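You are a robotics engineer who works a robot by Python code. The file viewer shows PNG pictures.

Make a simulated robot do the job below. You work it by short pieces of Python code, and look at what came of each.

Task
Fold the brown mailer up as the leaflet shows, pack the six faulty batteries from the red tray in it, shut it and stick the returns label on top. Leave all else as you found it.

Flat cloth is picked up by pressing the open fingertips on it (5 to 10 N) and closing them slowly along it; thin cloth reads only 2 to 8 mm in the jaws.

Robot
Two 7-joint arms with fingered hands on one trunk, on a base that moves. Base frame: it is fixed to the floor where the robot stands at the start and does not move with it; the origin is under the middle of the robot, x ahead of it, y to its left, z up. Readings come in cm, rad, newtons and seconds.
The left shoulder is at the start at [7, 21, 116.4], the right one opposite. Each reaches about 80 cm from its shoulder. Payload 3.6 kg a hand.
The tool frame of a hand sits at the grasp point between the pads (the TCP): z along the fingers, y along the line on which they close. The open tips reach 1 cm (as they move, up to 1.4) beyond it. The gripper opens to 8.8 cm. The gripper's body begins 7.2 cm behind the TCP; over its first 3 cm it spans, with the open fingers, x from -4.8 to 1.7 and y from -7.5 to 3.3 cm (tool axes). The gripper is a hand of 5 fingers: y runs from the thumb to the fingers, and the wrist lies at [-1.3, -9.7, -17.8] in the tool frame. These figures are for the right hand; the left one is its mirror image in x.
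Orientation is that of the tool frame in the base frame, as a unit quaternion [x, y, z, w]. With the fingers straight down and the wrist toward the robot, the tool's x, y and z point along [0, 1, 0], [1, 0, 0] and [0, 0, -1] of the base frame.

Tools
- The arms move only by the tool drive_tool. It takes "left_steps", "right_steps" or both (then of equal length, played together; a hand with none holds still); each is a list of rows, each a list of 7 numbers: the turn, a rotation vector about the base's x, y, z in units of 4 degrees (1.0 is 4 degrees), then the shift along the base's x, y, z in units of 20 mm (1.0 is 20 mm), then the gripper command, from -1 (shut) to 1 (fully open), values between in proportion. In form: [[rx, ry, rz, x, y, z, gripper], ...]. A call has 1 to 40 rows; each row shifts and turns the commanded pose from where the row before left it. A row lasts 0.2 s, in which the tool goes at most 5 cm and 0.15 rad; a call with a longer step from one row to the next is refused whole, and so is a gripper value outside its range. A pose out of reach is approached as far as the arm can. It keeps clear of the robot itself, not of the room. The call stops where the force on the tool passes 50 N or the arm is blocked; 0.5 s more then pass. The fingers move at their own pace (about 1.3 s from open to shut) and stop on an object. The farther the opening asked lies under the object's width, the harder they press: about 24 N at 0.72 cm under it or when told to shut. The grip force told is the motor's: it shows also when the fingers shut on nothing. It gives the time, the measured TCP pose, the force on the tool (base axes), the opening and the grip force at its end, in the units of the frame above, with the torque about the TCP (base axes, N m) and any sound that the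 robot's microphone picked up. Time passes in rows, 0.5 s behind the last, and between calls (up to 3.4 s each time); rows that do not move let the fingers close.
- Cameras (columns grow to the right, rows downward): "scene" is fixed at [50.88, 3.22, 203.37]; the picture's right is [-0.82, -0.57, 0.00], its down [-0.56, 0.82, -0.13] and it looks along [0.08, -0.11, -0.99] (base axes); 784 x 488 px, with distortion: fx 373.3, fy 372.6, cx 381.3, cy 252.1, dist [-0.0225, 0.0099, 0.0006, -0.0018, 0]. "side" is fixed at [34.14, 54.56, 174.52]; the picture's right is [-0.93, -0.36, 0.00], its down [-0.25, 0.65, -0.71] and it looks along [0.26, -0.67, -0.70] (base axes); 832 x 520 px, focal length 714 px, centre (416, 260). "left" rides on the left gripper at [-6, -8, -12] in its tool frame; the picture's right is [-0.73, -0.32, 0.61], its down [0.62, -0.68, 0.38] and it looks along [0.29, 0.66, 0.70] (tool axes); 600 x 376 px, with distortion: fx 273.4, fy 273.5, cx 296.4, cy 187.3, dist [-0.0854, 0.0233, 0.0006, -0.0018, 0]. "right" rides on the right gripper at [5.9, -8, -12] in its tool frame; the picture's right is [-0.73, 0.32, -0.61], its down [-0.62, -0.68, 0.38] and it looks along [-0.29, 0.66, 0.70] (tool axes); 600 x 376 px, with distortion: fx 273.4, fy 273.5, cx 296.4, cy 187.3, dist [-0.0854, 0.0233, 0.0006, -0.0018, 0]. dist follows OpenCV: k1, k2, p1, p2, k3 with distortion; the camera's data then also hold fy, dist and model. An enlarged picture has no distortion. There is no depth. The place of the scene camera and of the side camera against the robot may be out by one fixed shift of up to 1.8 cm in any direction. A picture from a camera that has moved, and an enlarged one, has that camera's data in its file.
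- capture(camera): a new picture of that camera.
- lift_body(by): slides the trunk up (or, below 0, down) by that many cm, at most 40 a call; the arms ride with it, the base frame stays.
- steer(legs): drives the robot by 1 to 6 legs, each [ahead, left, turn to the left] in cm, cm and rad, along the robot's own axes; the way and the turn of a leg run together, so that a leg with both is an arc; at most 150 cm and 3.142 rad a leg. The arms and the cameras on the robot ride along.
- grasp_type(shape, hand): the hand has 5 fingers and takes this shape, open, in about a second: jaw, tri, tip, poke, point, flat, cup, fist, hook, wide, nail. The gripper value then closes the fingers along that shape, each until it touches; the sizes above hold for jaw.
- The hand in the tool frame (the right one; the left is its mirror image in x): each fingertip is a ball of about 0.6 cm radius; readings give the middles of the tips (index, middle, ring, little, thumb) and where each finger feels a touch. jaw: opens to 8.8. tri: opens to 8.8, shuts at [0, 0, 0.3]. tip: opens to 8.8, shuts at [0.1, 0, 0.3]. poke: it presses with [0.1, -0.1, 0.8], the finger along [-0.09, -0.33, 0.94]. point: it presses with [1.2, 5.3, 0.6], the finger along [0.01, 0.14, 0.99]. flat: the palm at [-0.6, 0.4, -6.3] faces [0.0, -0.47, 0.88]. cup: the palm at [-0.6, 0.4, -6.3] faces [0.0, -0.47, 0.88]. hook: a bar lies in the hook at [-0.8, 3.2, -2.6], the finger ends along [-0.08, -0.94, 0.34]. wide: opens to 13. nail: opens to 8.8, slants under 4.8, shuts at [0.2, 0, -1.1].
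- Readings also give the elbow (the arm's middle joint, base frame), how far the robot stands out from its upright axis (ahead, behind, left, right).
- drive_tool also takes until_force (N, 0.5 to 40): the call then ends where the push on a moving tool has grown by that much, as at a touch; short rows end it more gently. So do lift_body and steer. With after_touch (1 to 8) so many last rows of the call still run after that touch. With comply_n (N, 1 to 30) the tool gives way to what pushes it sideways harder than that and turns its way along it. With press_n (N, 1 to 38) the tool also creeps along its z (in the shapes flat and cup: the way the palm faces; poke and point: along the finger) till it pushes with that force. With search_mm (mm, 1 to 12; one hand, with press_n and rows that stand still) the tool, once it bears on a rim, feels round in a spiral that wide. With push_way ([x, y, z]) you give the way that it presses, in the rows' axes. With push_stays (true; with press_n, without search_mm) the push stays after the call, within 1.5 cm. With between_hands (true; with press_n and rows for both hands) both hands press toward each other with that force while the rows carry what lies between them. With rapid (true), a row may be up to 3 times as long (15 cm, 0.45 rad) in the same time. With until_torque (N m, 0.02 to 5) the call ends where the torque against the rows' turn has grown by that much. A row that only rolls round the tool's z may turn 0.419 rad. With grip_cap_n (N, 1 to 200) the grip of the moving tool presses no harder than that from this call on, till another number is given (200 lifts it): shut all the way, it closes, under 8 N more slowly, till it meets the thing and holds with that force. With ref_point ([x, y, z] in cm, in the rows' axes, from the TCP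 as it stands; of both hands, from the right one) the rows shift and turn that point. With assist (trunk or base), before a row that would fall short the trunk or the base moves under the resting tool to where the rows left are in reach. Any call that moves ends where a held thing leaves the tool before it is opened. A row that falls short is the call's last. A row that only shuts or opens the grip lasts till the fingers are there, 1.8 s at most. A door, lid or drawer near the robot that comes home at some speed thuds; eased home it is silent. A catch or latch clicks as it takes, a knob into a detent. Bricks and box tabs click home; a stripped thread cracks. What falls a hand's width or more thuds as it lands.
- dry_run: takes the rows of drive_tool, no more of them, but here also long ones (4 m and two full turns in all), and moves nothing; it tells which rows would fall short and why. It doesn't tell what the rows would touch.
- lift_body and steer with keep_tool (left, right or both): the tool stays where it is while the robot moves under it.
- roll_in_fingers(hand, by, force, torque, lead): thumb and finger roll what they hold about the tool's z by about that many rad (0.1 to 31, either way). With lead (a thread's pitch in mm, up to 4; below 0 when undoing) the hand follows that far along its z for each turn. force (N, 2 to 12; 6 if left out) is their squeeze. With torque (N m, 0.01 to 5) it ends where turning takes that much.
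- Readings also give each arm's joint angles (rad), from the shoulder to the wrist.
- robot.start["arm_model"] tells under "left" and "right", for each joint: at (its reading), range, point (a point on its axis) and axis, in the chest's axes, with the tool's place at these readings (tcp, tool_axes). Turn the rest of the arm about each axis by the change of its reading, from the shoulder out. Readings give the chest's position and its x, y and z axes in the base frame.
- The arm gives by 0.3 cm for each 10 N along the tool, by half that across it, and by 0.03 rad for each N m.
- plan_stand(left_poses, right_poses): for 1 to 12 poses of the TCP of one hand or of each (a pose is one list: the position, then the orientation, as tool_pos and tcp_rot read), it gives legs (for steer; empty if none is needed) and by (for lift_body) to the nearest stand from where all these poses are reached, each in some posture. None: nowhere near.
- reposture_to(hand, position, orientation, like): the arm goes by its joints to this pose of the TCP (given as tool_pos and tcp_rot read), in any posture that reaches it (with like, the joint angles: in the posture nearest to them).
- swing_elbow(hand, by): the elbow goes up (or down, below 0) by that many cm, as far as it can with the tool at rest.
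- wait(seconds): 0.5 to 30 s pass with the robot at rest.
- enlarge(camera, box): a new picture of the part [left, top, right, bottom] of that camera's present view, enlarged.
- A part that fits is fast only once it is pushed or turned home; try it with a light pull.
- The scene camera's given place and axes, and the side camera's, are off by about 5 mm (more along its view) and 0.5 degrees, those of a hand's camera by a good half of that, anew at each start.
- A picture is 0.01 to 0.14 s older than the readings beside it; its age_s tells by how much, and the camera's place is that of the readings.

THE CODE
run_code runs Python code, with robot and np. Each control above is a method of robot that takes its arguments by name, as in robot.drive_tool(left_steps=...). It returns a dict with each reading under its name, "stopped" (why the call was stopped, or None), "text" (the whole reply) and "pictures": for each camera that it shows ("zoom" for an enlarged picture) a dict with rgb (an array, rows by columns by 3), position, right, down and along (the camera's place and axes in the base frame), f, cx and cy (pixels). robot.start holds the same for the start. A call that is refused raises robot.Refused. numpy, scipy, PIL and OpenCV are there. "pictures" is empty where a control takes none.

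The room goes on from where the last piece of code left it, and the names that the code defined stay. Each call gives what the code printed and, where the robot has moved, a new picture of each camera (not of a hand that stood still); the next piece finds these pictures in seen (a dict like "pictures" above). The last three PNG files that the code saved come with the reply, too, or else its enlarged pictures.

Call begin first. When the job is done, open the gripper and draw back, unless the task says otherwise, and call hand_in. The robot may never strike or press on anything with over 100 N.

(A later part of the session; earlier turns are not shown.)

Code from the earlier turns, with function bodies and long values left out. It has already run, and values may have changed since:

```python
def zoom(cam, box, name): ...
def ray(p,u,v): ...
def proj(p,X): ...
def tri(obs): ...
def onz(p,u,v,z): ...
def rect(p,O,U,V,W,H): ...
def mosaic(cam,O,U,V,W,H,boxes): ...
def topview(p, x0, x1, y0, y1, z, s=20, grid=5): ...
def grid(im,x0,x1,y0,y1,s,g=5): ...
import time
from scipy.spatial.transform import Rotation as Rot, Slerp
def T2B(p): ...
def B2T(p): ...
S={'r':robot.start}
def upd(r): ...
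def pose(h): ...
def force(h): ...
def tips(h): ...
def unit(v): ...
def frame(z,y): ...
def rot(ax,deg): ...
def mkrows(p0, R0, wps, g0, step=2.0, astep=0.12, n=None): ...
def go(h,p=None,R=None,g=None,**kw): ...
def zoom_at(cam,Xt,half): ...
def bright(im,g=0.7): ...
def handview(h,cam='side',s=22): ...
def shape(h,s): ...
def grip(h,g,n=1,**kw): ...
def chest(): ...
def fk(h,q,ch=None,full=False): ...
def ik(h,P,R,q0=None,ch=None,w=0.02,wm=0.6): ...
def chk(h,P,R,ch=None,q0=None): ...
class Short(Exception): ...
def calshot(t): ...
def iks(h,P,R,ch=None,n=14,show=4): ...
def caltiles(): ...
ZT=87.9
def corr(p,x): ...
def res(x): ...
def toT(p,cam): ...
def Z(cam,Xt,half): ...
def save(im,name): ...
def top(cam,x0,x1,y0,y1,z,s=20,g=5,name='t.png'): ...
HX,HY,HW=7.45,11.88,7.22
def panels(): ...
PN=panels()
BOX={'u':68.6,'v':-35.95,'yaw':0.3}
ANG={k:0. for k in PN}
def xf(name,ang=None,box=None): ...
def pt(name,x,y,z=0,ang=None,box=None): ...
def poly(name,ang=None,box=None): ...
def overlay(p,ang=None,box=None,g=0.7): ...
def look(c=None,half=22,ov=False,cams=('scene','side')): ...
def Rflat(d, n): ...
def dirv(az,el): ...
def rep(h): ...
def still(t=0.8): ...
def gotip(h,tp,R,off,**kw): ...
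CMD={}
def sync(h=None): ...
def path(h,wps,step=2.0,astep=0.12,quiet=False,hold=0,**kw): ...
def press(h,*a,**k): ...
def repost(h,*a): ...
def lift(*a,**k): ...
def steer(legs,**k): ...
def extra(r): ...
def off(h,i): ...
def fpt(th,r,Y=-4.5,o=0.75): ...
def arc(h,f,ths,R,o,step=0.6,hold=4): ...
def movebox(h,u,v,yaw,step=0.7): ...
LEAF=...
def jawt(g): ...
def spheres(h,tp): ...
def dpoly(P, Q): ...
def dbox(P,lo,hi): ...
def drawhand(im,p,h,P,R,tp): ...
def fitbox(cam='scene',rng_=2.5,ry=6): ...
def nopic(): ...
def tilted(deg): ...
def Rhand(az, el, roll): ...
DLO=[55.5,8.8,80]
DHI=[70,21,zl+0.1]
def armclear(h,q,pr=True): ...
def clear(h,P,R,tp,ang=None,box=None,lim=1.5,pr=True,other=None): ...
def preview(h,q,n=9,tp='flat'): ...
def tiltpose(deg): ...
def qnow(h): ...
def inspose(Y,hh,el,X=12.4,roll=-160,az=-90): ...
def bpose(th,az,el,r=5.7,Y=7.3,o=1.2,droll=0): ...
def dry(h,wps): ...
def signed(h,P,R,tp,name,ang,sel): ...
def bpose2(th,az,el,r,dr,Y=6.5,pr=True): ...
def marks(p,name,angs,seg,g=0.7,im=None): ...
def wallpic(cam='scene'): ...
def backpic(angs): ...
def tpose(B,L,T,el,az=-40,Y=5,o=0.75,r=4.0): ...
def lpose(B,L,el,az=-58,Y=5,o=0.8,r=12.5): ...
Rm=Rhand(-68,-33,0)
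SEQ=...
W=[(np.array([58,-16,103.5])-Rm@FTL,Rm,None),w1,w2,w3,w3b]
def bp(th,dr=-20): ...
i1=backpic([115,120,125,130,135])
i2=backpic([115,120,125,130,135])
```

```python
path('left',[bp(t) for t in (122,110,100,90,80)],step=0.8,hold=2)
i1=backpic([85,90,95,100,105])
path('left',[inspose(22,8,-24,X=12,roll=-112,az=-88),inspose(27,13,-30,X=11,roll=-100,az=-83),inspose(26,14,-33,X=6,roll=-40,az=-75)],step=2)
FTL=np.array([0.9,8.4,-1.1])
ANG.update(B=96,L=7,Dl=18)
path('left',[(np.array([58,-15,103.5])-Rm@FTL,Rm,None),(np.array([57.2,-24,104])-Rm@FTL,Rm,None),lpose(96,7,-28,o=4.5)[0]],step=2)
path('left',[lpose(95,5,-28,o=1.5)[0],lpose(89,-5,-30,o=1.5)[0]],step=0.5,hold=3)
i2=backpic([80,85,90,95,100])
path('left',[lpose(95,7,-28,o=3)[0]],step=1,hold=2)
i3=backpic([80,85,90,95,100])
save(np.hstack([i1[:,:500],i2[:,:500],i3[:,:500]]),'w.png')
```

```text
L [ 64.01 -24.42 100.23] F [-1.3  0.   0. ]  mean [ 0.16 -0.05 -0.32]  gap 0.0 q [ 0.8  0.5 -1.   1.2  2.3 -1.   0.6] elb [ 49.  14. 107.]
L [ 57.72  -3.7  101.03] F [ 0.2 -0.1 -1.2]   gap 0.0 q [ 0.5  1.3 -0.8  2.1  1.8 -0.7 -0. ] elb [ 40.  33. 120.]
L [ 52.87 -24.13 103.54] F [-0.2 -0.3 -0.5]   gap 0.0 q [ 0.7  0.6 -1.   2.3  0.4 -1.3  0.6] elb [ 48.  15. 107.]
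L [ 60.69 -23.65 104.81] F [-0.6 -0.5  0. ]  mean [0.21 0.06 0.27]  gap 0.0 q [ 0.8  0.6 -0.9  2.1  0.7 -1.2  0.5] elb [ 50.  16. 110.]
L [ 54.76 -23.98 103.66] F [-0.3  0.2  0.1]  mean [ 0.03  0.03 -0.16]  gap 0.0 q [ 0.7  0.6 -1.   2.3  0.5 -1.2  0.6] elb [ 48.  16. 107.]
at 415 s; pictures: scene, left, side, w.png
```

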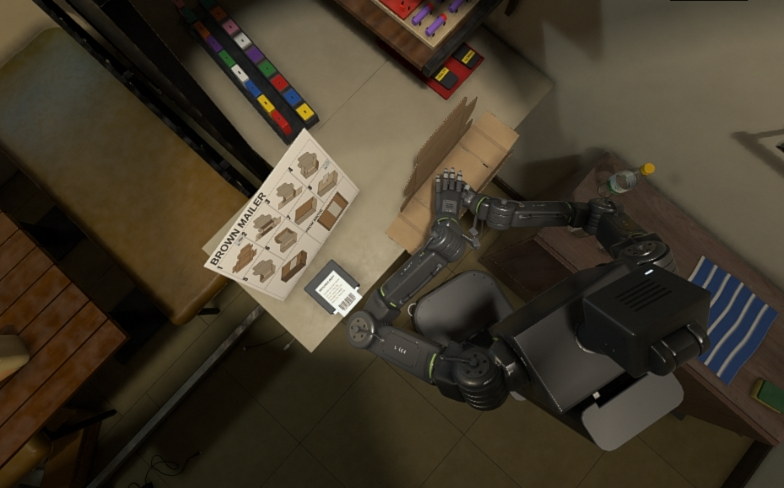

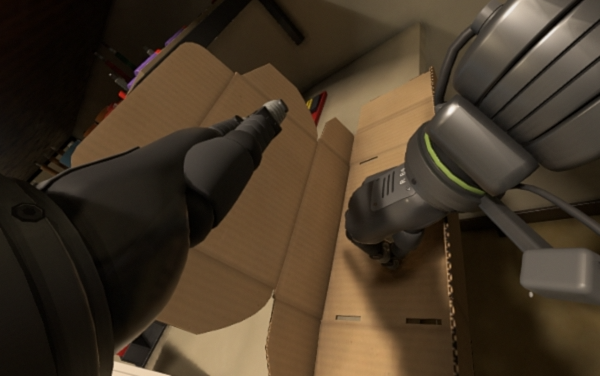

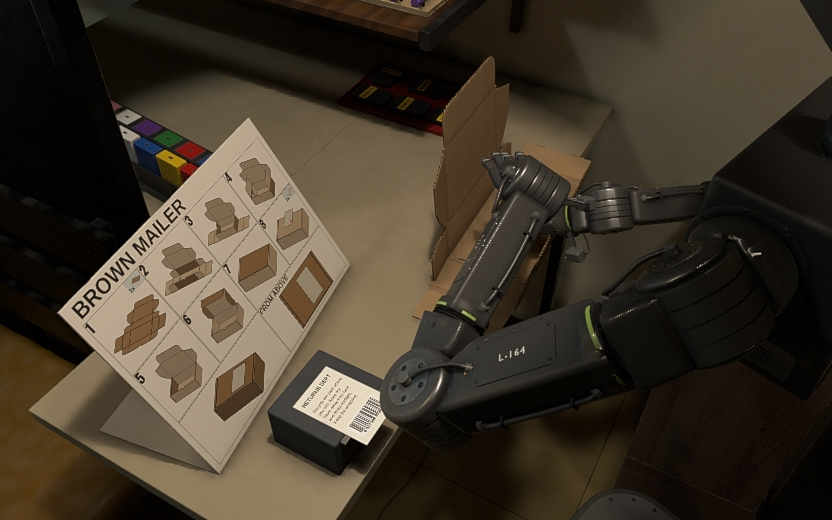

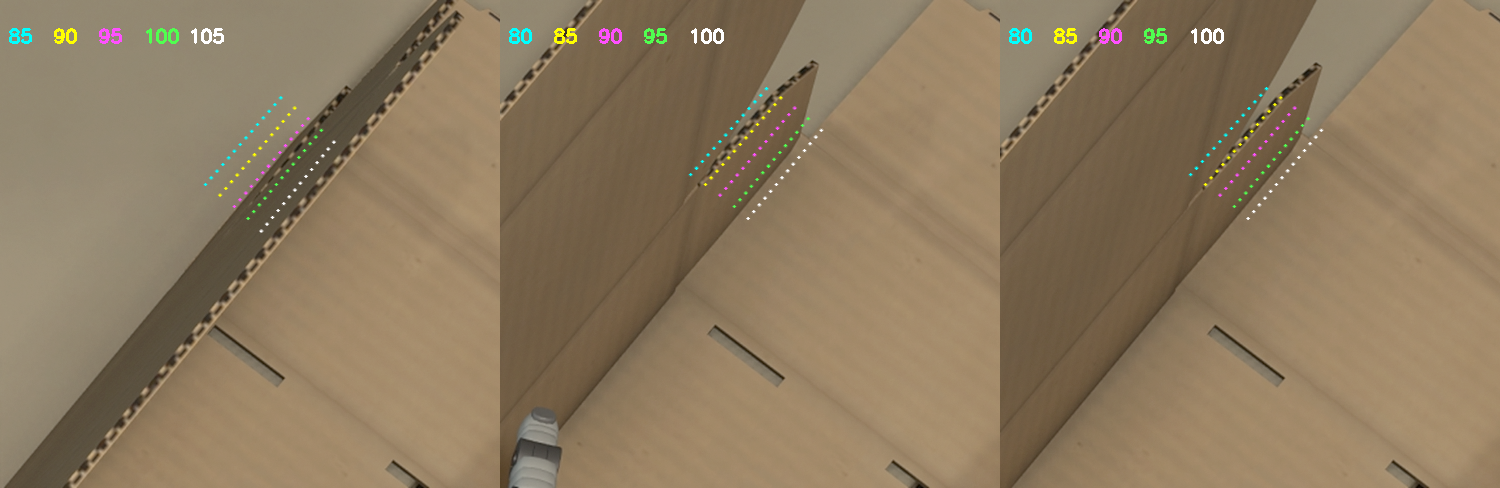

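```python
ANG.update(B=84,L=0,T=-2,Dl=6,Bel=3,F=81)
def dpoly(P,Q):
    n=unit(np.cross(Q[1]-Q[0],Q[-1]-Q[0])); D=P-Q[0]; h=D@n
    E=np.roll(Q,-1,0)-Q; W=P[:,None]-Q[None]
    t=np.clip((W*E).sum(2)/(E*E).sum(1),0,1); de=np.linalg.norm(W-t[...,None]*E,axis=2).min(1)
    s=(np.cross(E[None],W)@n); ins=(s>=0).all(1)|(s<=0).all(1)
    return np.where(ins,np.abs(h),de)
path('left',[(np.array([57.5,-24,105])-Rm@FTL,Rm,None),(np.array([59,-14,104])-Rm@FTL,Rm,None)],step=2)
sync('right'); p0,R0=CMD['right']
path('right',[(p0+[0.8,0,3],None,None),(p0+[1,-5,11],None,None),([50,-48,103],frame([0.5,0,-1],[1,0,0]),None)],step=2)
lift(5)
shape('left','jaw')
Rb=rot([0,0,1],BOX['yaw'])
Rh=Rb@frame([0,0,-1],[0.1,-1,0])
Ph=pt('base',0.2,2,1.0)
W=[([57,-16,106],frame([0.1,-0.2,-1],[0.4,-1,0]),None),(Ph+[-1,0,11],Rh,None),(Ph+[0,0,1.2],Rh,None)]
q=qnow('left')
for w in W: q=chk('left',w[0],w[1],q0=q); clear('left',w[0],w[1],'jaw',lim=2)
a=dict(ANG); a['F']=131; clear('left',Ph,Rh,'jaw',a,lim=2)
dry('left',W)
```

```text
L [ 55.01  -6.98 101.39] F [-1.1  0.1 -0.4]   gap 0.0 q [ 0.6  1.3 -0.9  2.4  1.1 -0.7  0.2] elb [ 41.  33. 119.]
R [ 49.97 -48.14 102.02] F [-0.1  0.6 -0.5]   gap 0.02 q [ 0.1  1.4 -0.5  2.4  0.2 -0.6  1.2] elb [  8. -63. 119.]
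chest [ 13.1 -11.4 131.1]
left err 0.00 minmarg 0.25 j4 q [ 0.69  0.93 -0.94  2.27  0.88 -0.93  0.28] elb [ 46.  25. 117.] wr [ 53.  -3. 121.]
    
left err 0.00 minmarg 0.31 j6 q [ 0.95  0.28 -1.18  1.6   0.96 -1.1   0.01] elb [ 52.   5. 114.] wr [ 58. -23. 118.]
    
left err 0.00 minmarg 0.53 j6 q [ 0.83  0.23 -1.24  1.35  0.94 -0.88 -0.15] elb [ 49.   4. 111.] wr [ 59. -23. 108.]
    table:1.4/Mt base:1.2/Mt
    table:0.2/Mt base:-0.0/Mt F:1.1/T
every row is in reach
left fingertips at the last pose, as now bent (base frame): [[53.4, -45.4, 90.0], [54.8, -45.5, 89.9], [56.2, -45.6, 90.2], [57.5, -45.2, 91.8], [53.8, -35.5, 90.1]]
at 425 s; pictures: scene, right, left, side
```

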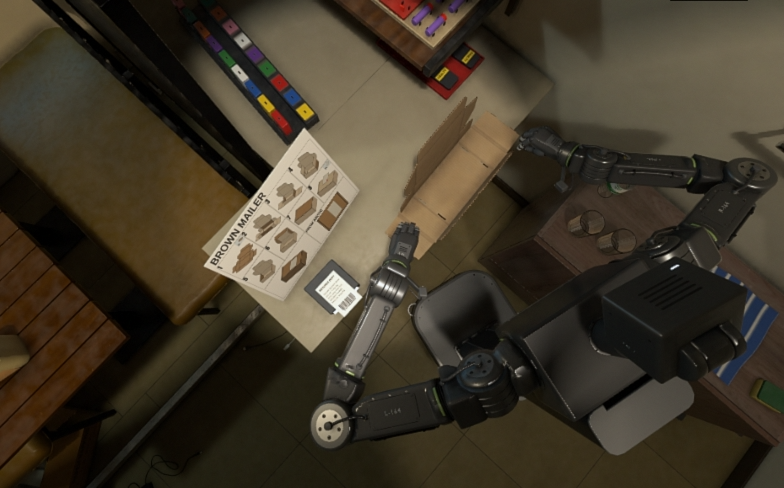

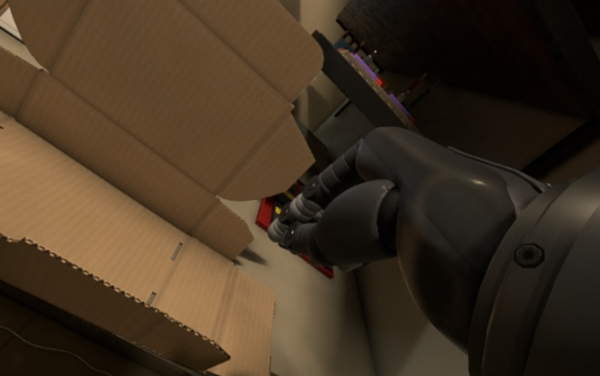

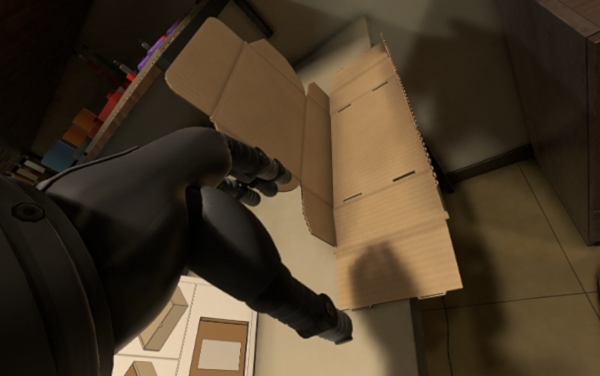

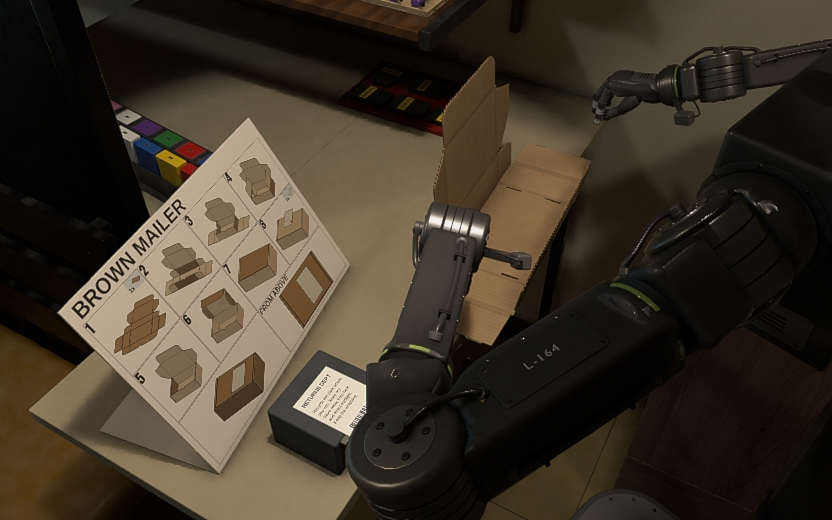

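```python
path('left',W,step=2.5)
go('left',Ph-[0,0,0.8],step=0.2,until_force=3)
press('left',20,rows=6)
fitbox()
shape('right','point')
PT={'right':off('right',0)}; print(S['r']['right_fingertips'])
def tpp(h,tp,R): return (np.asarray(tp,float)-R@PT[h],R,None)
Rq=Rhand(10,-30,0)
W=[tpp('right',[46,-46,100],Rq),tpp('right',fpt(68,5.6,Y=-5),Rq)]
q=qnow('right')
for w in W: q=chk('right',w[0],w[1],q0=q); armclear('right',q); clear('right',w[0],w[1],'point',other=(*pose('left'),'jaw'))
a=dict(ANG); a['F']=131; w=tpp('right',fpt(131,5.6,Y=-5),Rq); clear('right',w[0],w[1],'point',a,other=(*pose('left'),'jaw'));
dry('right',W+[w])
```

```text
L [ 58.76 -32.98  90.13] F [-0.5 -0.1 -0.3]   gap 8.04 q [ 0.8  0.2 -1.2  1.4  0.9 -0.9 -0.2] elb [ 49.   4. 111.]
STOPPED: stopped in row 8 (left hand): the force on the tool changed by as much as was asked; the commanded pose now li
L [ 58.68 -33.08  89.26] F [ 0.2 -0.5 -0.1]   touch M gap 8.02 q [ 0.8  0.2 -1.2  1.3  0.9 -0.9 -0.2] elb [ 48.   4. 110.]
L [ 58.83 -33.02  89.1 ] F [-0.6  6.4 23.2]  mean [-0.18  3.01 16.84]  touch MT gap 7.84 q [ 0.8  0.2 -1.2  1.3  0.9 -0.8 -0.2] elb [ 48.   4. 111.]
box [ 58.58 -35.19   2.36] slots [0.9  0.56 0.88 0.07]
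[[1.23, 5.28, 0.02], [-0.85, -0.83, -4.47], [-2.1, -0.7, -4.93], [-3.19, -0.9, -5.02], [1.61, 2.88, -2.29]]
right err 0.00 minmarg 0.19 j4 q [ 0.    1.59 -0.75  2.32 -0.02 -0.38  1.29] elb [  6. -63. 130.] wr [ 28. -52. 114.]
    arm {}
    
right err 0.00 minmarg 0.32 j4 q [ 0.11  1.22 -0.92  2.19 -0.02 -0.54  1.05] elb [  8. -61. 119.] wr [ 31. -46. 107.]
    arm {}
    F:0.9/It
    F:0.0/It other:3.4/It
every row is in reach
right fingertips at the last pose, as now bent (base frame): [[48.6, -47.4, 92.4], [42.0, -49.5, 96.0], [41.8, -50.9, 96.4], [41.7, -51.9, 96.7], [45.6, -47.1, 94.3]]
at 438 s; pictures: scene, left, side, 371_zoom.png
```

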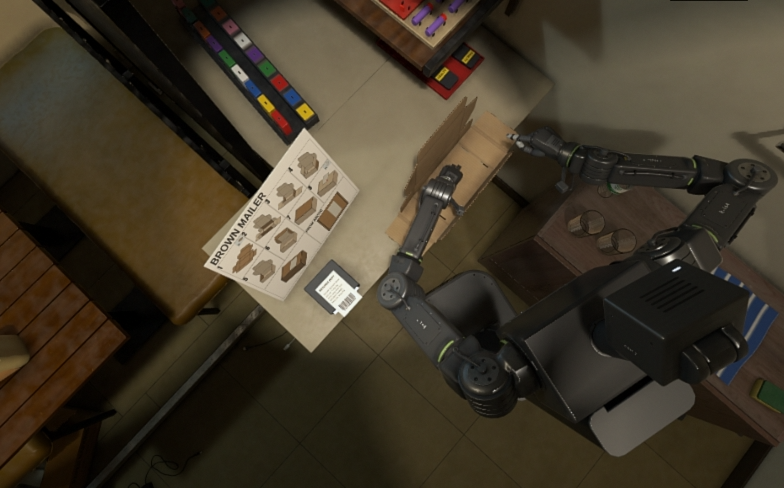

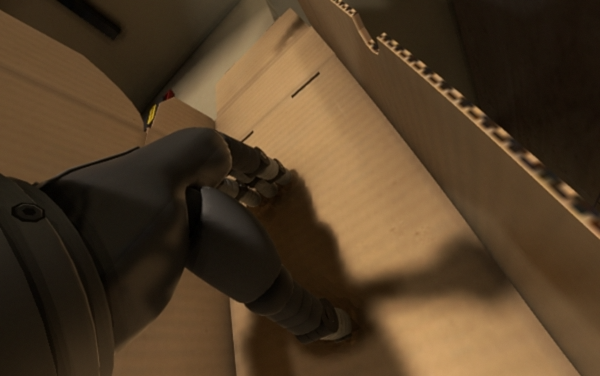

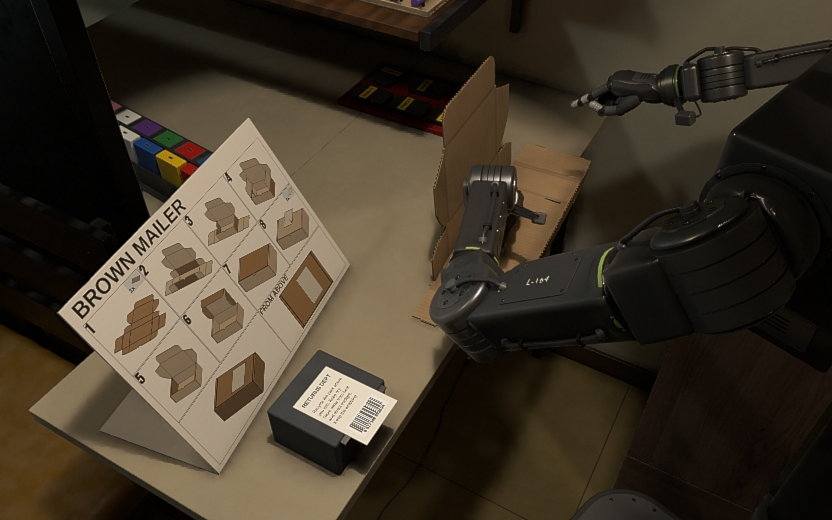

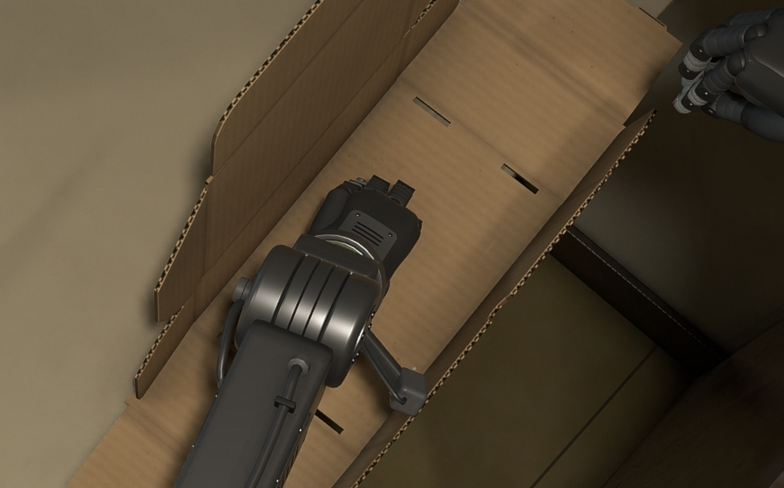

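```python
def frontpic(angs):
    p=Z('scene',pt('base',-5,-12,6),8)
    return marks(p,'F',angs,('Fer',(-HX-7,-11.8),(-HX-6.7,-16)))
path('right',W,step=2)
path('right',[tpp('right',fpt(t,5.6,Y=-5),Rq) for t in (80,90,100,110,120,126)],step=0.6,hold=3)
i1=frontpic([115,120,125,130,135])
path('right',[tpp('right',fpt(t,5.6,Y=-5),Rq) for t in (131,)],step=0.4,hold=3)
i2=frontpic([115,120,125,130,135])
save(np.hstack([i1,i2]),'w.png')
```

```text
R [ 43.76 -42.62  91.57] F [ 0.5 -0.3 -0.1]   gap 0.02 q [ 0.   1.2 -0.8  2.2  0.  -0.5  0.9] elb [  8. -60. 118.]
R [ 49.12 -42.32  91.84] F [-3.7  0.4  2.3]  mean [-3.05  0.3   1.69]  touch I gap 0.02 q [ 0.2  1.1 -0.9  2.1  0.2 -0.6  0.8] elb [ 11. -59. 115.]
R [ 49.64 -42.37  91.71] F [-3.4  1.8  1.3]  mean [-3.58  0.94  1.56]  touch I gap 8.03 q [ 0.2  1.  -0.9  2.1  0.2 -0.6  0.8] elb [ 12. -59. 115.]
at 448 s; pictures: scene, right, side, w.png
```

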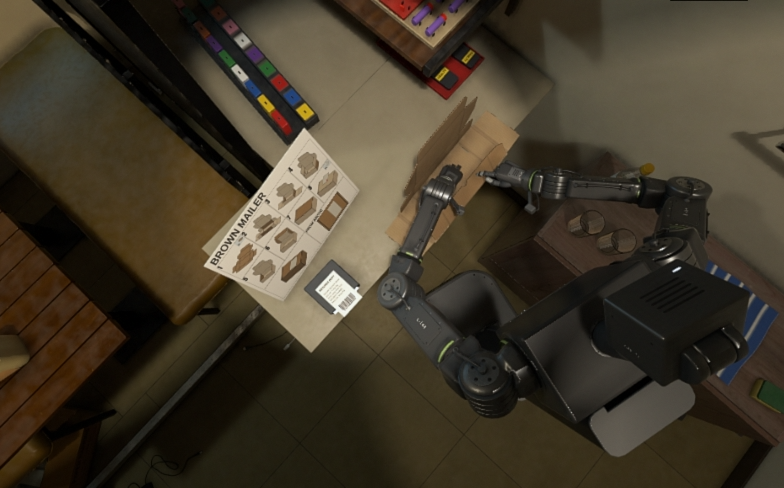

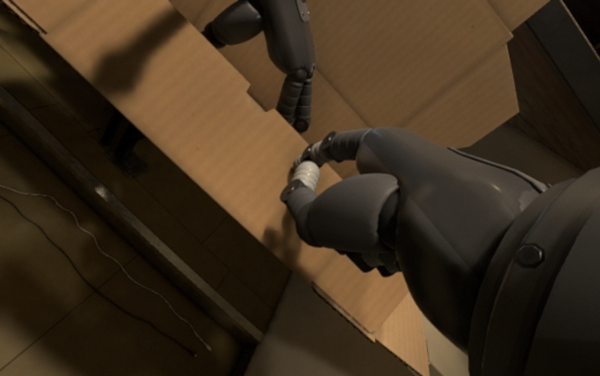

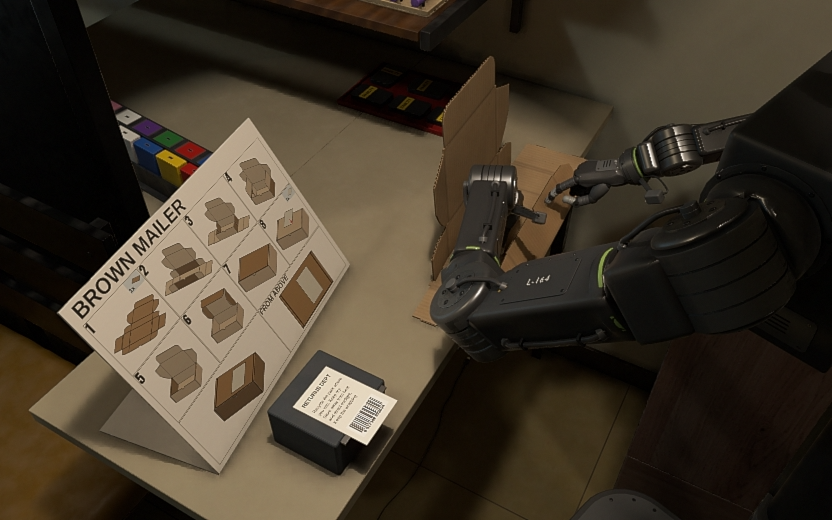

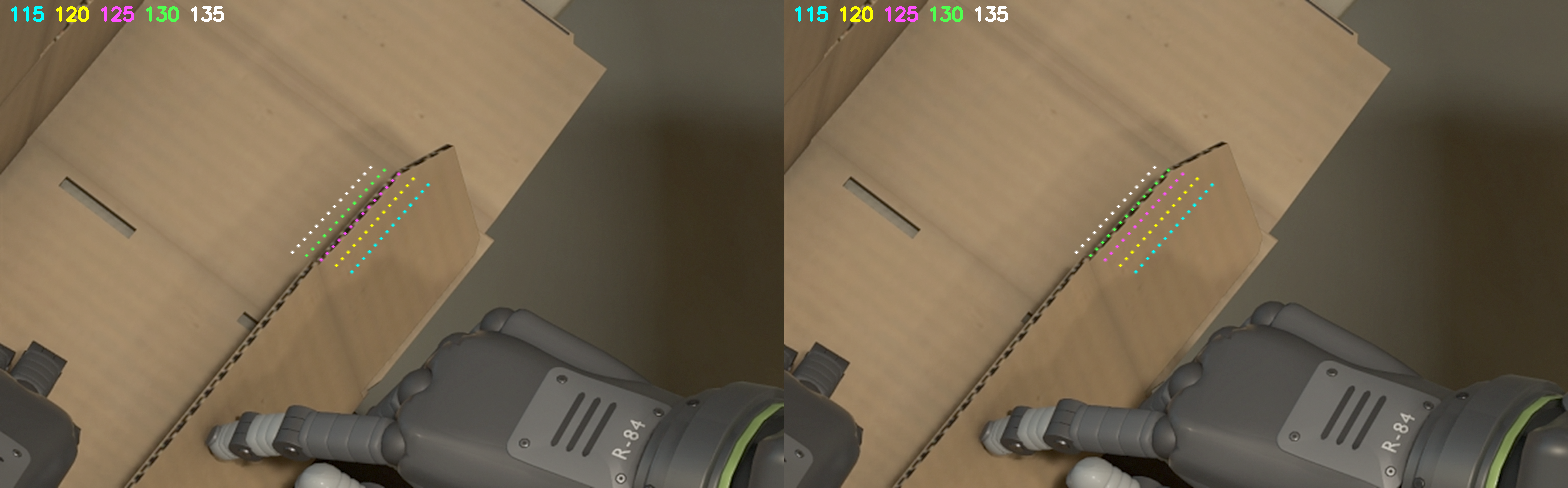

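```python
path('right',[tpp('right',fpt(t,5.6,Y=-5),Rq) for t in (120,105,90,80)],step=0.8,hold=2)
save(frontpic([80,85,90,95,100]),'w.png')
TPT=np.array(S['r']['right_fingertips'])
def earpt(e,th,rho,h,o=0.75,ang=None):
    a=dict(ANG if ang is None else ang); a[e]=th
    sx=1 if e[0]=='B' else -1; sy=1 if e[-1]=='l' else -1
    return pt(e,sx*(HX+h),sy*(11.5+rho),-o,a),a
def minclear(h,P,R,tp,polys,other,skip=('It',)):
    nm,Q,r=SPH[h] if tp is None else spheres(h,tp); Q=P+Q@R.T
    m=np.array([n not in skip for n in nm]); m[np.where(np.array(nm)=='It')[0][0]-1]=False
    Q=Q[m]; r=r[m]
    d=min((dpoly(Q,pl)-r).min()-0.12 for pl in polys)
    d=min(d,(dbox(Q,[55.8,-85,84],[150,35,ZT])-r).min(),(dpoly(Q,np.array(LEAF))-r).min()-2,(dbox(Q,DLO,DHI)-r).min()-2)
    if other is not None: d=min(d,(np.linalg.norm(Q[:,None]-other[0][None],axis=2)-r[:,None]-other[1][None]).min()-0.5)
    return d
SPH={h:spheres(h,TPT) for h in ('left','right')}
def otherS(h,tp):
    nm,Q,r=spheres(h,tp); p,R=pose(h); return p+Q@R.T,r
def search(h,e,ths,hh,rho,ang,azs,other,els=(-35,-50,-65,-80),rolls=(-60,-30,0,30,60),top=4):
    C=[]
    for th in ths:
        tp,a=earpt(e,th,rho,hh,ang=ang); C.append((tp,[poly(n,a) for n in PN]))
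    res=[]
    for az in azs:
        for el in els:
            for ro in rolls:
                R=Rhand(az,el,ro); ds=[minclear(h,tp-R@PT[h],R,None,pl,other) for tp,pl in C]
                res.append((round(min(ds),2),az,el,ro,np.round(ds,1)))
    res.sort(key=lambda x:-x[0])
    for x in res[:top]: print(e,hh,x)
ANG.update(F=90,B=90)
O=otherS('left','jaw')
t0=time.time()
search('right','Ber',(-8,25,60,90,125),3.2,5.6,ANG,(15,35,55,75),O,top=6)
a2=dict(ANG); a2['Ber']=90
search('right','Fer',(-8,25,60,90,125),3.2,5.6,a2,(15,35,55,75),O,top=6)
print(time.time()-t0)
```

```text
R [ 44.98 -42.72  92.05] F [-0.1  0.3  1. ]  mean [-0.01  0.15 -0.2 ]  gap 0.02 q [ 0.1  1.2 -0.8  2.2  0.1 -0.6  0.9] elb [  8. -60. 117.]
Ber 3.2 (np.float64(0.42), 75, -35, 30, array([0.5, 0.9, 1.2, 1. , 0.4]))
Ber 3.2 (np.float64(0.4), 75, -35, 60, array([0.4, 0.8, 1.7, 1.5, 0.6]))
Ber 3.2 (np.float64(0.34), 55, -35, 60, array([0.3, 0.4, 1.2, 1.8, 1.2]))
Ber 3.2 (np.float64(0.16), 35, -50, 30, array([0.3, 0.2, 0.3, 0.9, 0.5]))
Ber 3.2 (np.float64(0.16), 55, -35, 30, array([0.2, 0.5, 1.2, 1.2, 0.8]))
Ber 3.2 (np.float64(0.06), 35, -50, 60, array([0.1, 0.1, 0.2, 1. , 1.2]))
Fer 3.2 (np.float64(0.16), 55, -35, 0, array([0.2, 0.4, 0.6, 0.5, 0.3]))
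Fer 3.2 (np.float64(-0.04), 75, -35, 0, array([-0. ,  0.3,  0.5,  0.6,  0.5]))
Fer 3.2 (np.float64(-0.15), 55, -50, 0, array([-0.2, -0.1, -0.1,  0. ,  0.1]))
Fer 3.2 (np.float64(-0.15), 75, -50, 0, array([-0.1, -0.1, -0.1, -0. ,  0.1]))
Fer 3.2 (np.float64(-0.23), 75, -35, 60, array([-0.2, -0.2,  0.8,  1.5,  0.3]))
Fer 3.2 (np.float64(-0.33), 15, -35, 0, array([ 0.5,  0.6,  0.5,  0.3, -0.3]))
1.4778757095336914
at 453 s; pictures: scene, right, side, w.png
```

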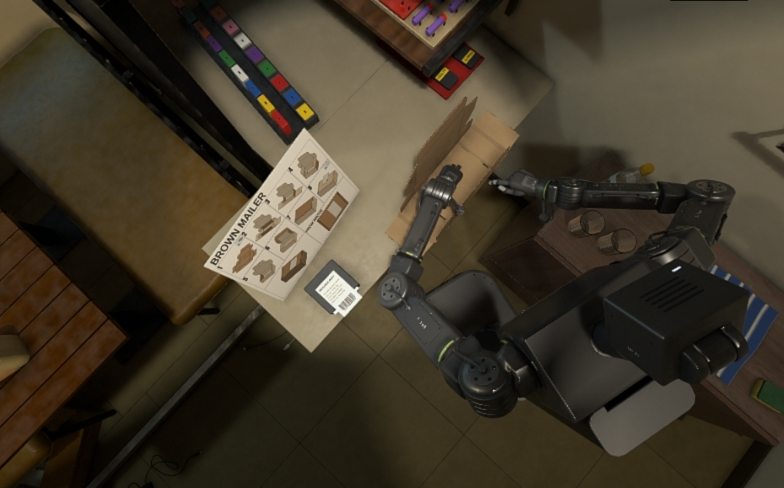

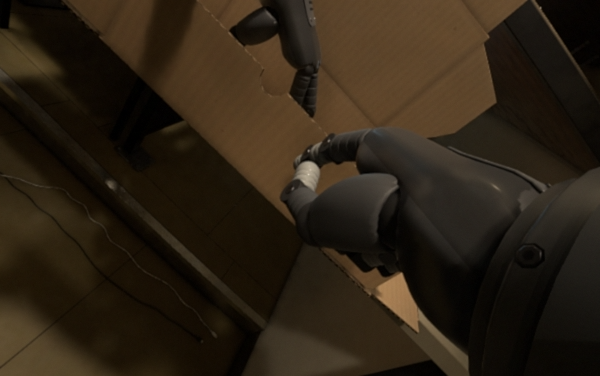

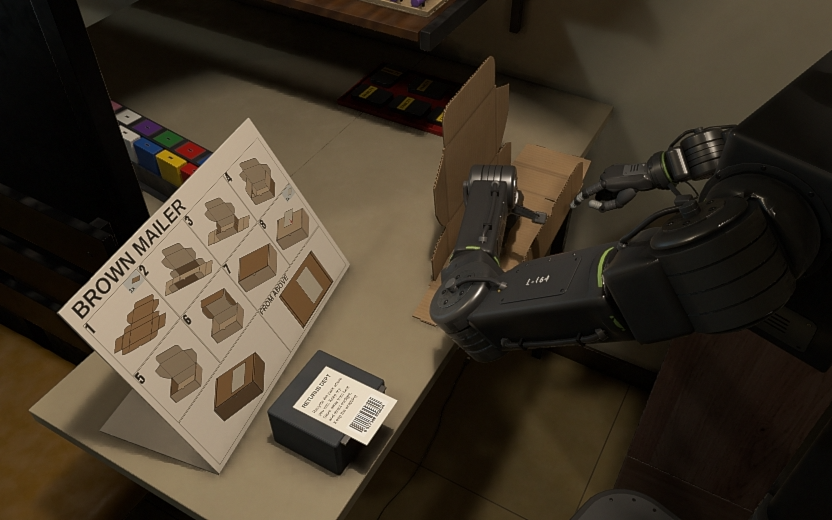

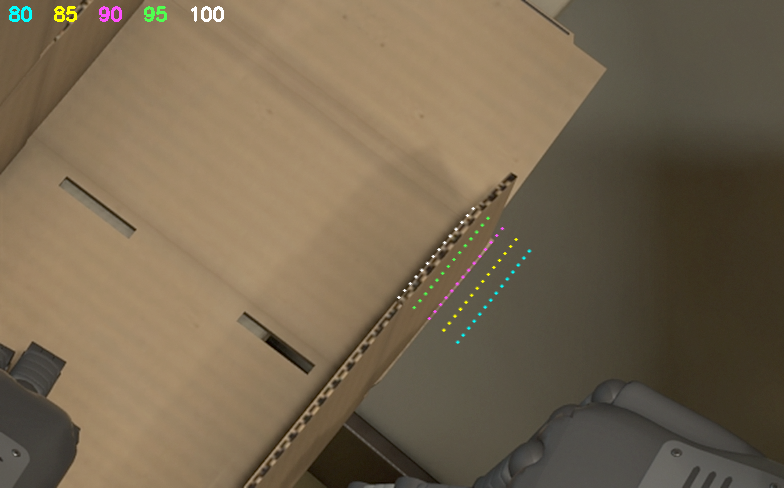

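```python
ANG.update(F=88,B=86)
def evalear(h,e,seq,ang,other,ch=None,q=None,hh=3.4,rho=5.8):
    W=[]; q=qnow(h) if q is None else q
    for th,az,el,ro in seq:
        tp,a=earpt(e,th,rho,hh,ang=ang); w=tpp(h,tp,Rhand(az,el,ro)); W.append(w)
        q,er,m=ik(h,w[0],w[1],q,ch)
        print(th,'err %.1f marg %.2f j%d'%(er,m.min(),m.argmin()+1),end=''); clear(h,w[0],w[1],TPT,a,other=other,lim=1.0)
    return W
OL=(*pose('left'),'jaw')
for az,el,ro in [(30,-50,30),(40,-45,35),(45,-40,45),(20,-55,40),(35,-35,60)]:
    print(az,el,ro); evalear('right','Ber',[(t,az,el,ro) for t in (-10,20,50,90,125)],ANG,OL)
```

```text
30 -50 30
-10 err 0.0 marg 0.30 j6    Ber:0.0/I
20 err 0.0 marg 0.30 j6    Ber:0.0/It
50 err 0.0 marg 0.32 j6    Ber:0.0/It
90 err 0.0 marg 0.36 j6    Ber:0.0/It
125 err 0.0 marg 0.36 j6    Ber:-0.0/It
40 -45 35
-10 err 0.0 marg 0.29 j6    Ber:0.0/I
20 err 0.0 marg 0.36 j6    Ber:0.0/It
50 err 0.0 marg 0.43 j6    Ber:0.0/It
90 err 0.0 marg 0.53 j6    Ber:0.0/It
125 err 0.0 marg 0.58 j6    Ber:-0.0/It
45 -40 45
-10 err 1.2 marg 0.16 j4    Ber:-0.0/I
20 err 0.0 marg 0.30 j6    Ber:0.0/It
50 err 0.0 marg 0.43 j5    Ber:0.0/It
90 err 0.0 marg 0.49 j5    Ber:0.0/It
125 err 0.0 marg 0.54 j5    Ber:-0.0/It
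20 -55 40
-10 err 0.0 marg 0.30 j6    Ber:-0.1/I
20 err 0.0 marg 0.30 j6    Ber:0.0/It
50 err 0.0 marg 0.31 j6    Ber:0.0/It
90 err 0.0 marg 0.33 j6    Ber:0.0/It
125 err 0.0 marg 0.31 j6    Ber:0.0/It
35 -35 60
-10 err 0.0 marg 0.29 j6    Ber:-0.3/I
20 err 0.0 marg 0.33 j6    Ber:0.0/It
50 err 0.0 marg 0.40 j6    Ber:0.0/It
90 err 0.0 marg 0.50 j6    Ber:0.0/It
125 err 0.0 marg 0.57 j6    Ber:0.0/It
at 453 s; pictures: none, as the robot has not moved
```

```python
def sweep(h,W,ang=None,other=None,tp=None,n=6,p0=None):
    # worst clearance along straight segments
    tp=TPT if tp is None else tp
    if p0 is None:
        if h not in CMD: sync(h)
        p0=CMD[h]
    P0,R0=p0[:2]
    for k,(P,R,_) in enumerate(W):
        sl=Slerp([0,1],Rot.from_matrix([R0,R])); worst={}
        for s in np.linspace(0,1,n+1)[1:]:
            o=clear(h,P0+(P-P0)*s,sl(s).as_matrix(),tp,ang,pr=False,other=other)
            for kk,v in o.items():
                if kk not in worst or v[0]<worst[kk][0]: worst[kk]=v
        print(' seg',k,' '.join('%s:%s/%s'%(kk,*v) for kk,v in worst.items() if v[0]<(1.0 if kk in PN or kk=='table' else 3)))
        P0,R0=P,R
Rn=Rhand(10,-62,0)
ANG.update(F=98.5,B=84)
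W=[tpp('right',pt('base',-10.5,-9,9.5),Rhand(10,-45,0)),tpp('right',pt('base',-4.9,-9,10),Rn),tpp('right',fpt(108,6.2,Y=-9,o=-0.75),Rn)]
sweep('right',W,other=OL)
w=tpp('right',fpt(86,6.2,Y=-9,o=-0.75),Rn); a=dict(ANG); a['F']=86; clear('right',w[0],w[1],TPT,a)
dry('right',W+[w])
Re=Rhand(35,-48,32)
W2=[tpp('right',pt('base',-6,-10,11),Rn),tpp('right',pt('base',0,-24,10),Re),tpp('right',pt('base',10.5,-23,4),Re),tpp('right',earpt('Ber',-14,5.8,3.4)[0],Re)]
sweep('right',W2,a,other=OL,p0=w)
```

```text
seg 0 
 seg 1 
 seg 2 F:0.8/It
    F:0.0/It
every row is in reach
right fingertips at the last pose, as now bent (base frame): [[45.7, -51.0, 94.2], [41.7, -53.1, 100.6], [41.7, -54.4, 101.2], [41.9, -55.4, 101.4], [43.9, -50.7, 97.2]]
 seg 0 F:0.3/It
 seg 1 
 seg 2 
 seg 3 Ber:-0.5/Tt
at 455 s; pictures: scene, side
```

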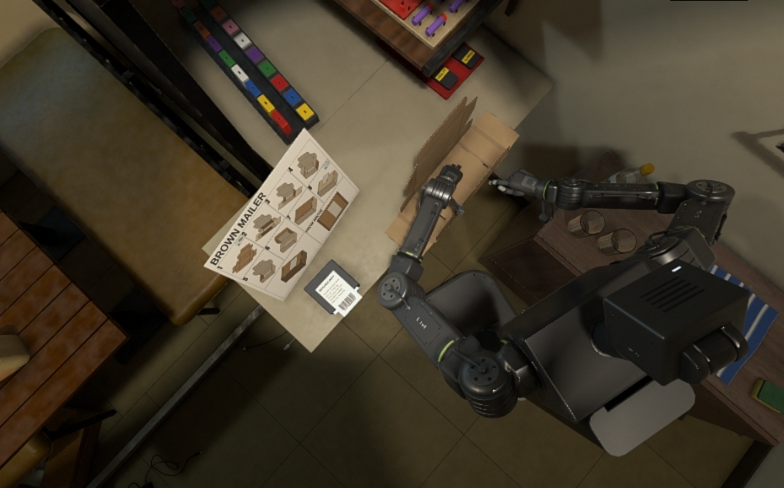

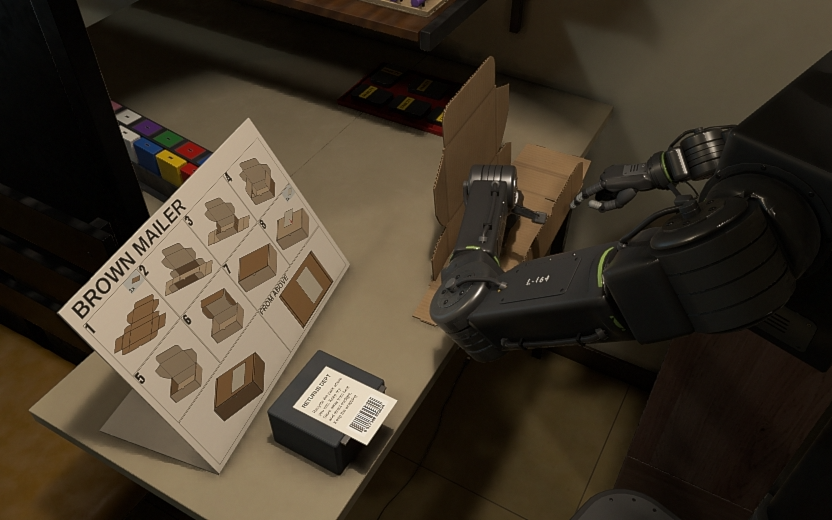

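```python
path('right',W,step=1.5)
path('right',[w],step=0.4,hold=2)
path('right',[tpp('right',fpt(96,6.2,Y=-9,o=-0.75),Rn),W2[0]],step=1)
i1=frontpic([80,85,90,95,100]); save(i1,'w.png')
ANG.update(F=87)
for az,el,ro in [(35,-48,32),(42,-45,35),(45,-48,20),(45,-45,45)]:
  for th0 in (-6,-9):
    Re=Rhand(az,el,ro); s0=earpt('Ber',th0,6.2,3.6)[0]
    W2=[tpp('right',pt('base',0,-24,10),Re),tpp('right',s0+[0.3,-5,0.5],Re),tpp('right',s0,Re)]
    print(az,el,ro,th0); sweep('right',W2[2:],other=OL,p0=W2[1])
```

```text
R [ 49.72 -46.45  95.21] F [-0.2  0.1 -0.2]   gap 0.02 q [ 0.8  1.  -1.1  1.9  1.  -1.2  0.4] elb [ 20. -61. 119.]
R [ 47.21 -46.63  95.94] F [ 0.6 -0.2 -0.8]  mean [ 0.28 -0.19 -0.21]  touch I gap 8.08 q [ 0.7  1.1 -1.1  2.   1.  -1.2  0.4] elb [ 18. -61. 119.]
R [ 48.44 -47.55 100.72] F [0.1 0.4 0. ]   gap 0.0 q [ 0.9  1.1 -1.1  2.   1.1 -1.3  0.4] elb [ 19. -62. 122.]
35 -48 32 -6
 seg 0 Ber:0.4/Tt
35 -48 32 -9
 seg 0 Ber:0.1/Tt
42 -45 35 -6
 seg 0 Ber:0.4/Tt
42 -45 35 -9
 seg 0 Ber:0.1/Tt
45 -48 20 -6
 seg 0 Ber:0.3/Tt
45 -48 20 -9
 seg 0 Ber:0.0/Tt
45 -45 45 -6
 seg 0 Ber:0.3/Tt
45 -45 45 -9
 seg 0 Ber:0.0/Tt
at 464 s; pictures: scene, right, side, w.png
```

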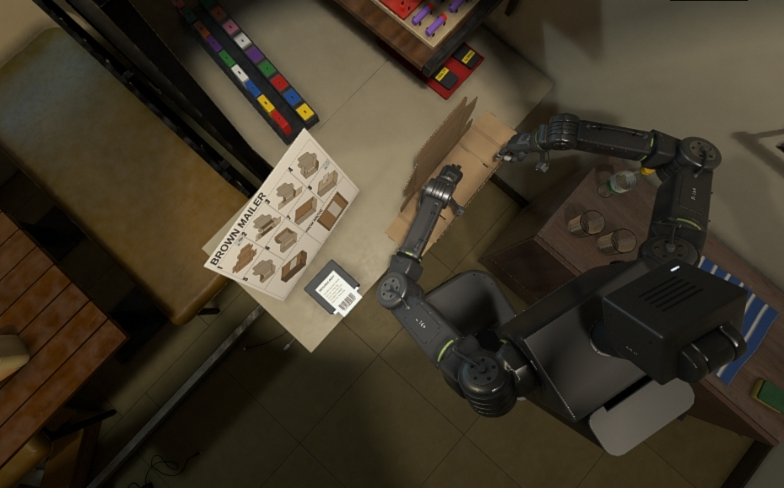

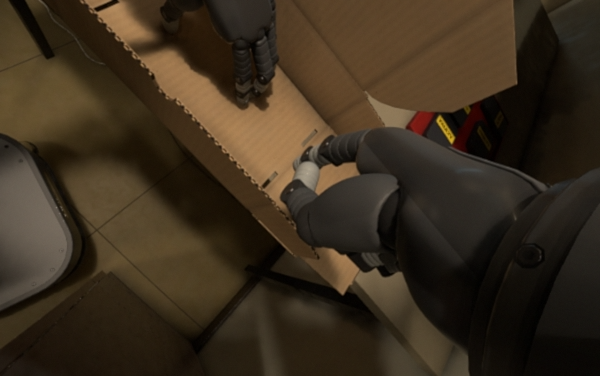

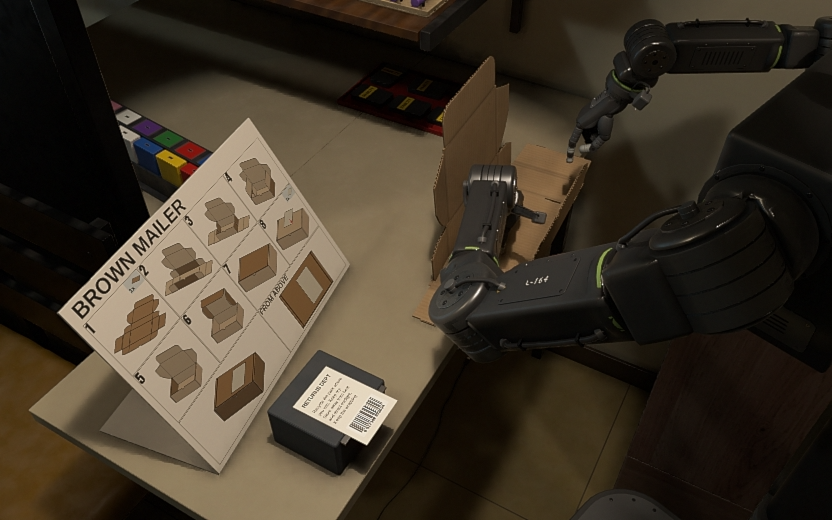

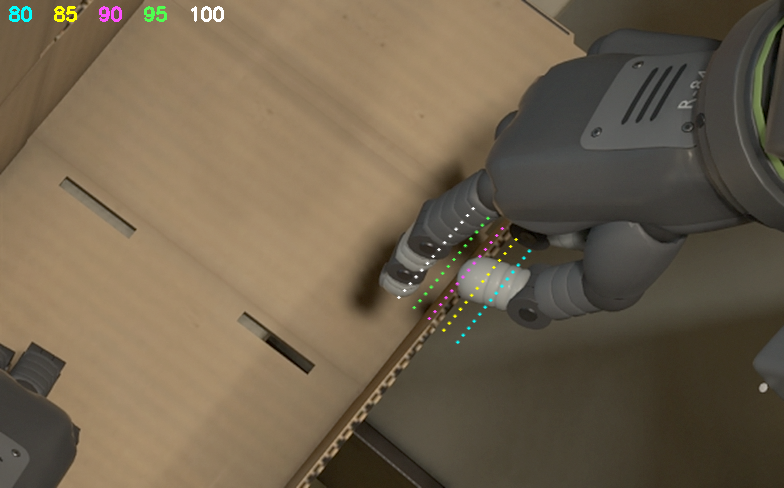

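```python
Re=Rhand(38,-46,33); s0=earpt('Ber',-6,6.1,3.6)[0]
path('right',[tpp('right',pt('base',0,-24,10),Re),tpp('right',s0+[0.3,-5,0.5],Re)],step=2)
path('right',[tpp('right',s0,Re)],step=0.8,hold=2)
save(bright(Z('scene',pt('base',4,-15,4),9)['rgb']),'e0.png')
a=dict(ANG); a['B']=90
path('right',[tpp('right',earpt('Ber',t,r_,3.4,ang=a)[0],Re) for t,r_ in ((5,6),(15,5.8),(30,5.7),(45,5.6),(60,5.6))],step=0.5,hold=3)
ANG.update(B=90,Ber=60)
save(overlay(Z('scene',pt('base',4,-15,4),9)),'e1.png')
```

```text
right hand out of reach, approached as far as the arm can : row 13 (row 13: the arm is stretched; short by 1.2 cm and 0.0 rad)
R [ 61.83 -60.42  93.74] F [-0.2 -0.3 -0.7]   gap 0.0 q [ 1.1  0.5 -0.9  0.2  1.7 -1.2 -0.9] elb [ 35. -53. 121.]
Traceback (most recent call last):
  File "code77", line 3, in <module>
    path('right',[tpp('right',pt('base',0,-24,10),Re),tpp('right',s0+[0.3,-5,0.5],Re)],step=2)
    ~~~~^^^^^^^^^^^^^^^^^^^^^^^^^^^^^^^^^^^^^^^^^^^^^^^^^^^^^^^^^^^^^^^^^^^^^^^^^^^^^^^^^^^^^^
  File "code25", line 18, in path
    rep(h); raise Short(str(r['stopped']))
            ^^^^^^^^^^^^^^^^^^^^^^^^^^^^^^
Short: None
at 469 s; pictures: scene, right, side
```

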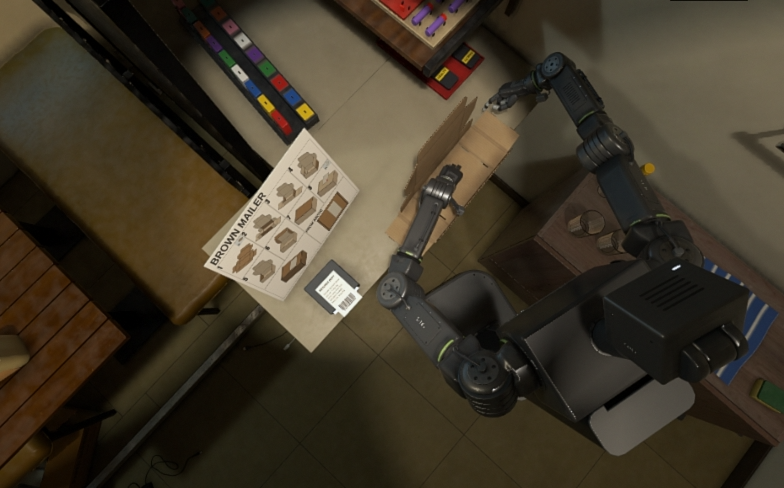

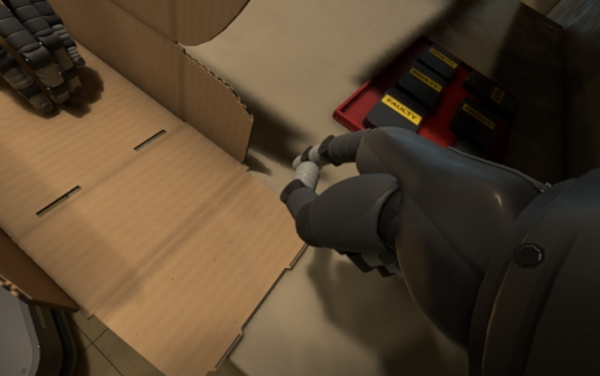

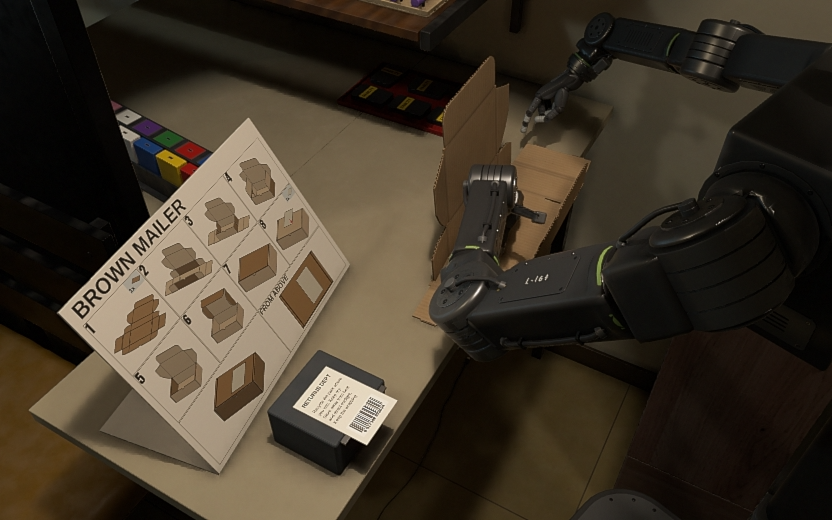

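```python
Re=Rhand(31,-47,35); s0=earpt('Ber',-6,6.1,3.6)[0]
W=[tpp('right',s0+[0.1,-3.0,0.2],Re),tpp('right',s0,Re)]
sweep('right',W,other=OL)
path('right',W,step=0.8,astep=0.05,hold=2)
save(bright(Z('scene',pt('base',4,-15,4),9)['rgb']),'e0.png')
a=dict(ANG); a['B']=90
path('right',[tpp('right',earpt('Ber',t,r_,3.4,ang=a)[0],Re) for t,r_ in ((5,6),(15,5.8),(30,5.7),(45,5.6),(60,5.6))],step=0.5,hold=3)
ANG.update(B=90,Ber=60)
save(overlay(Z('scene',pt('base',4,-15,4),9)),'e1.png')
```

```text
seg 0 
 seg 1 Ber:0.4/Tt
R [ 63.53 -54.21  91.91] F [0.1 0.6 0.5]  mean [-0.23  0.02  0.03]  gap 0.0 q [ 0.9  0.6 -1.   0.8  1.6 -1.  -0.4] elb [ 30. -55. 117.]
R [ 57.2  -51.85  91.72] F [ 1.7 -1.1 -0.3]  mean [ 1.04 -0.6   0.01]  touch I gap 8.07 q [ 0.8  0.9 -1.   1.3  1.6 -0.9 -0.2] elb [ 23. -59. 117.]
at 479 s; pictures: scene, right, side, e0.png, e1.png
```

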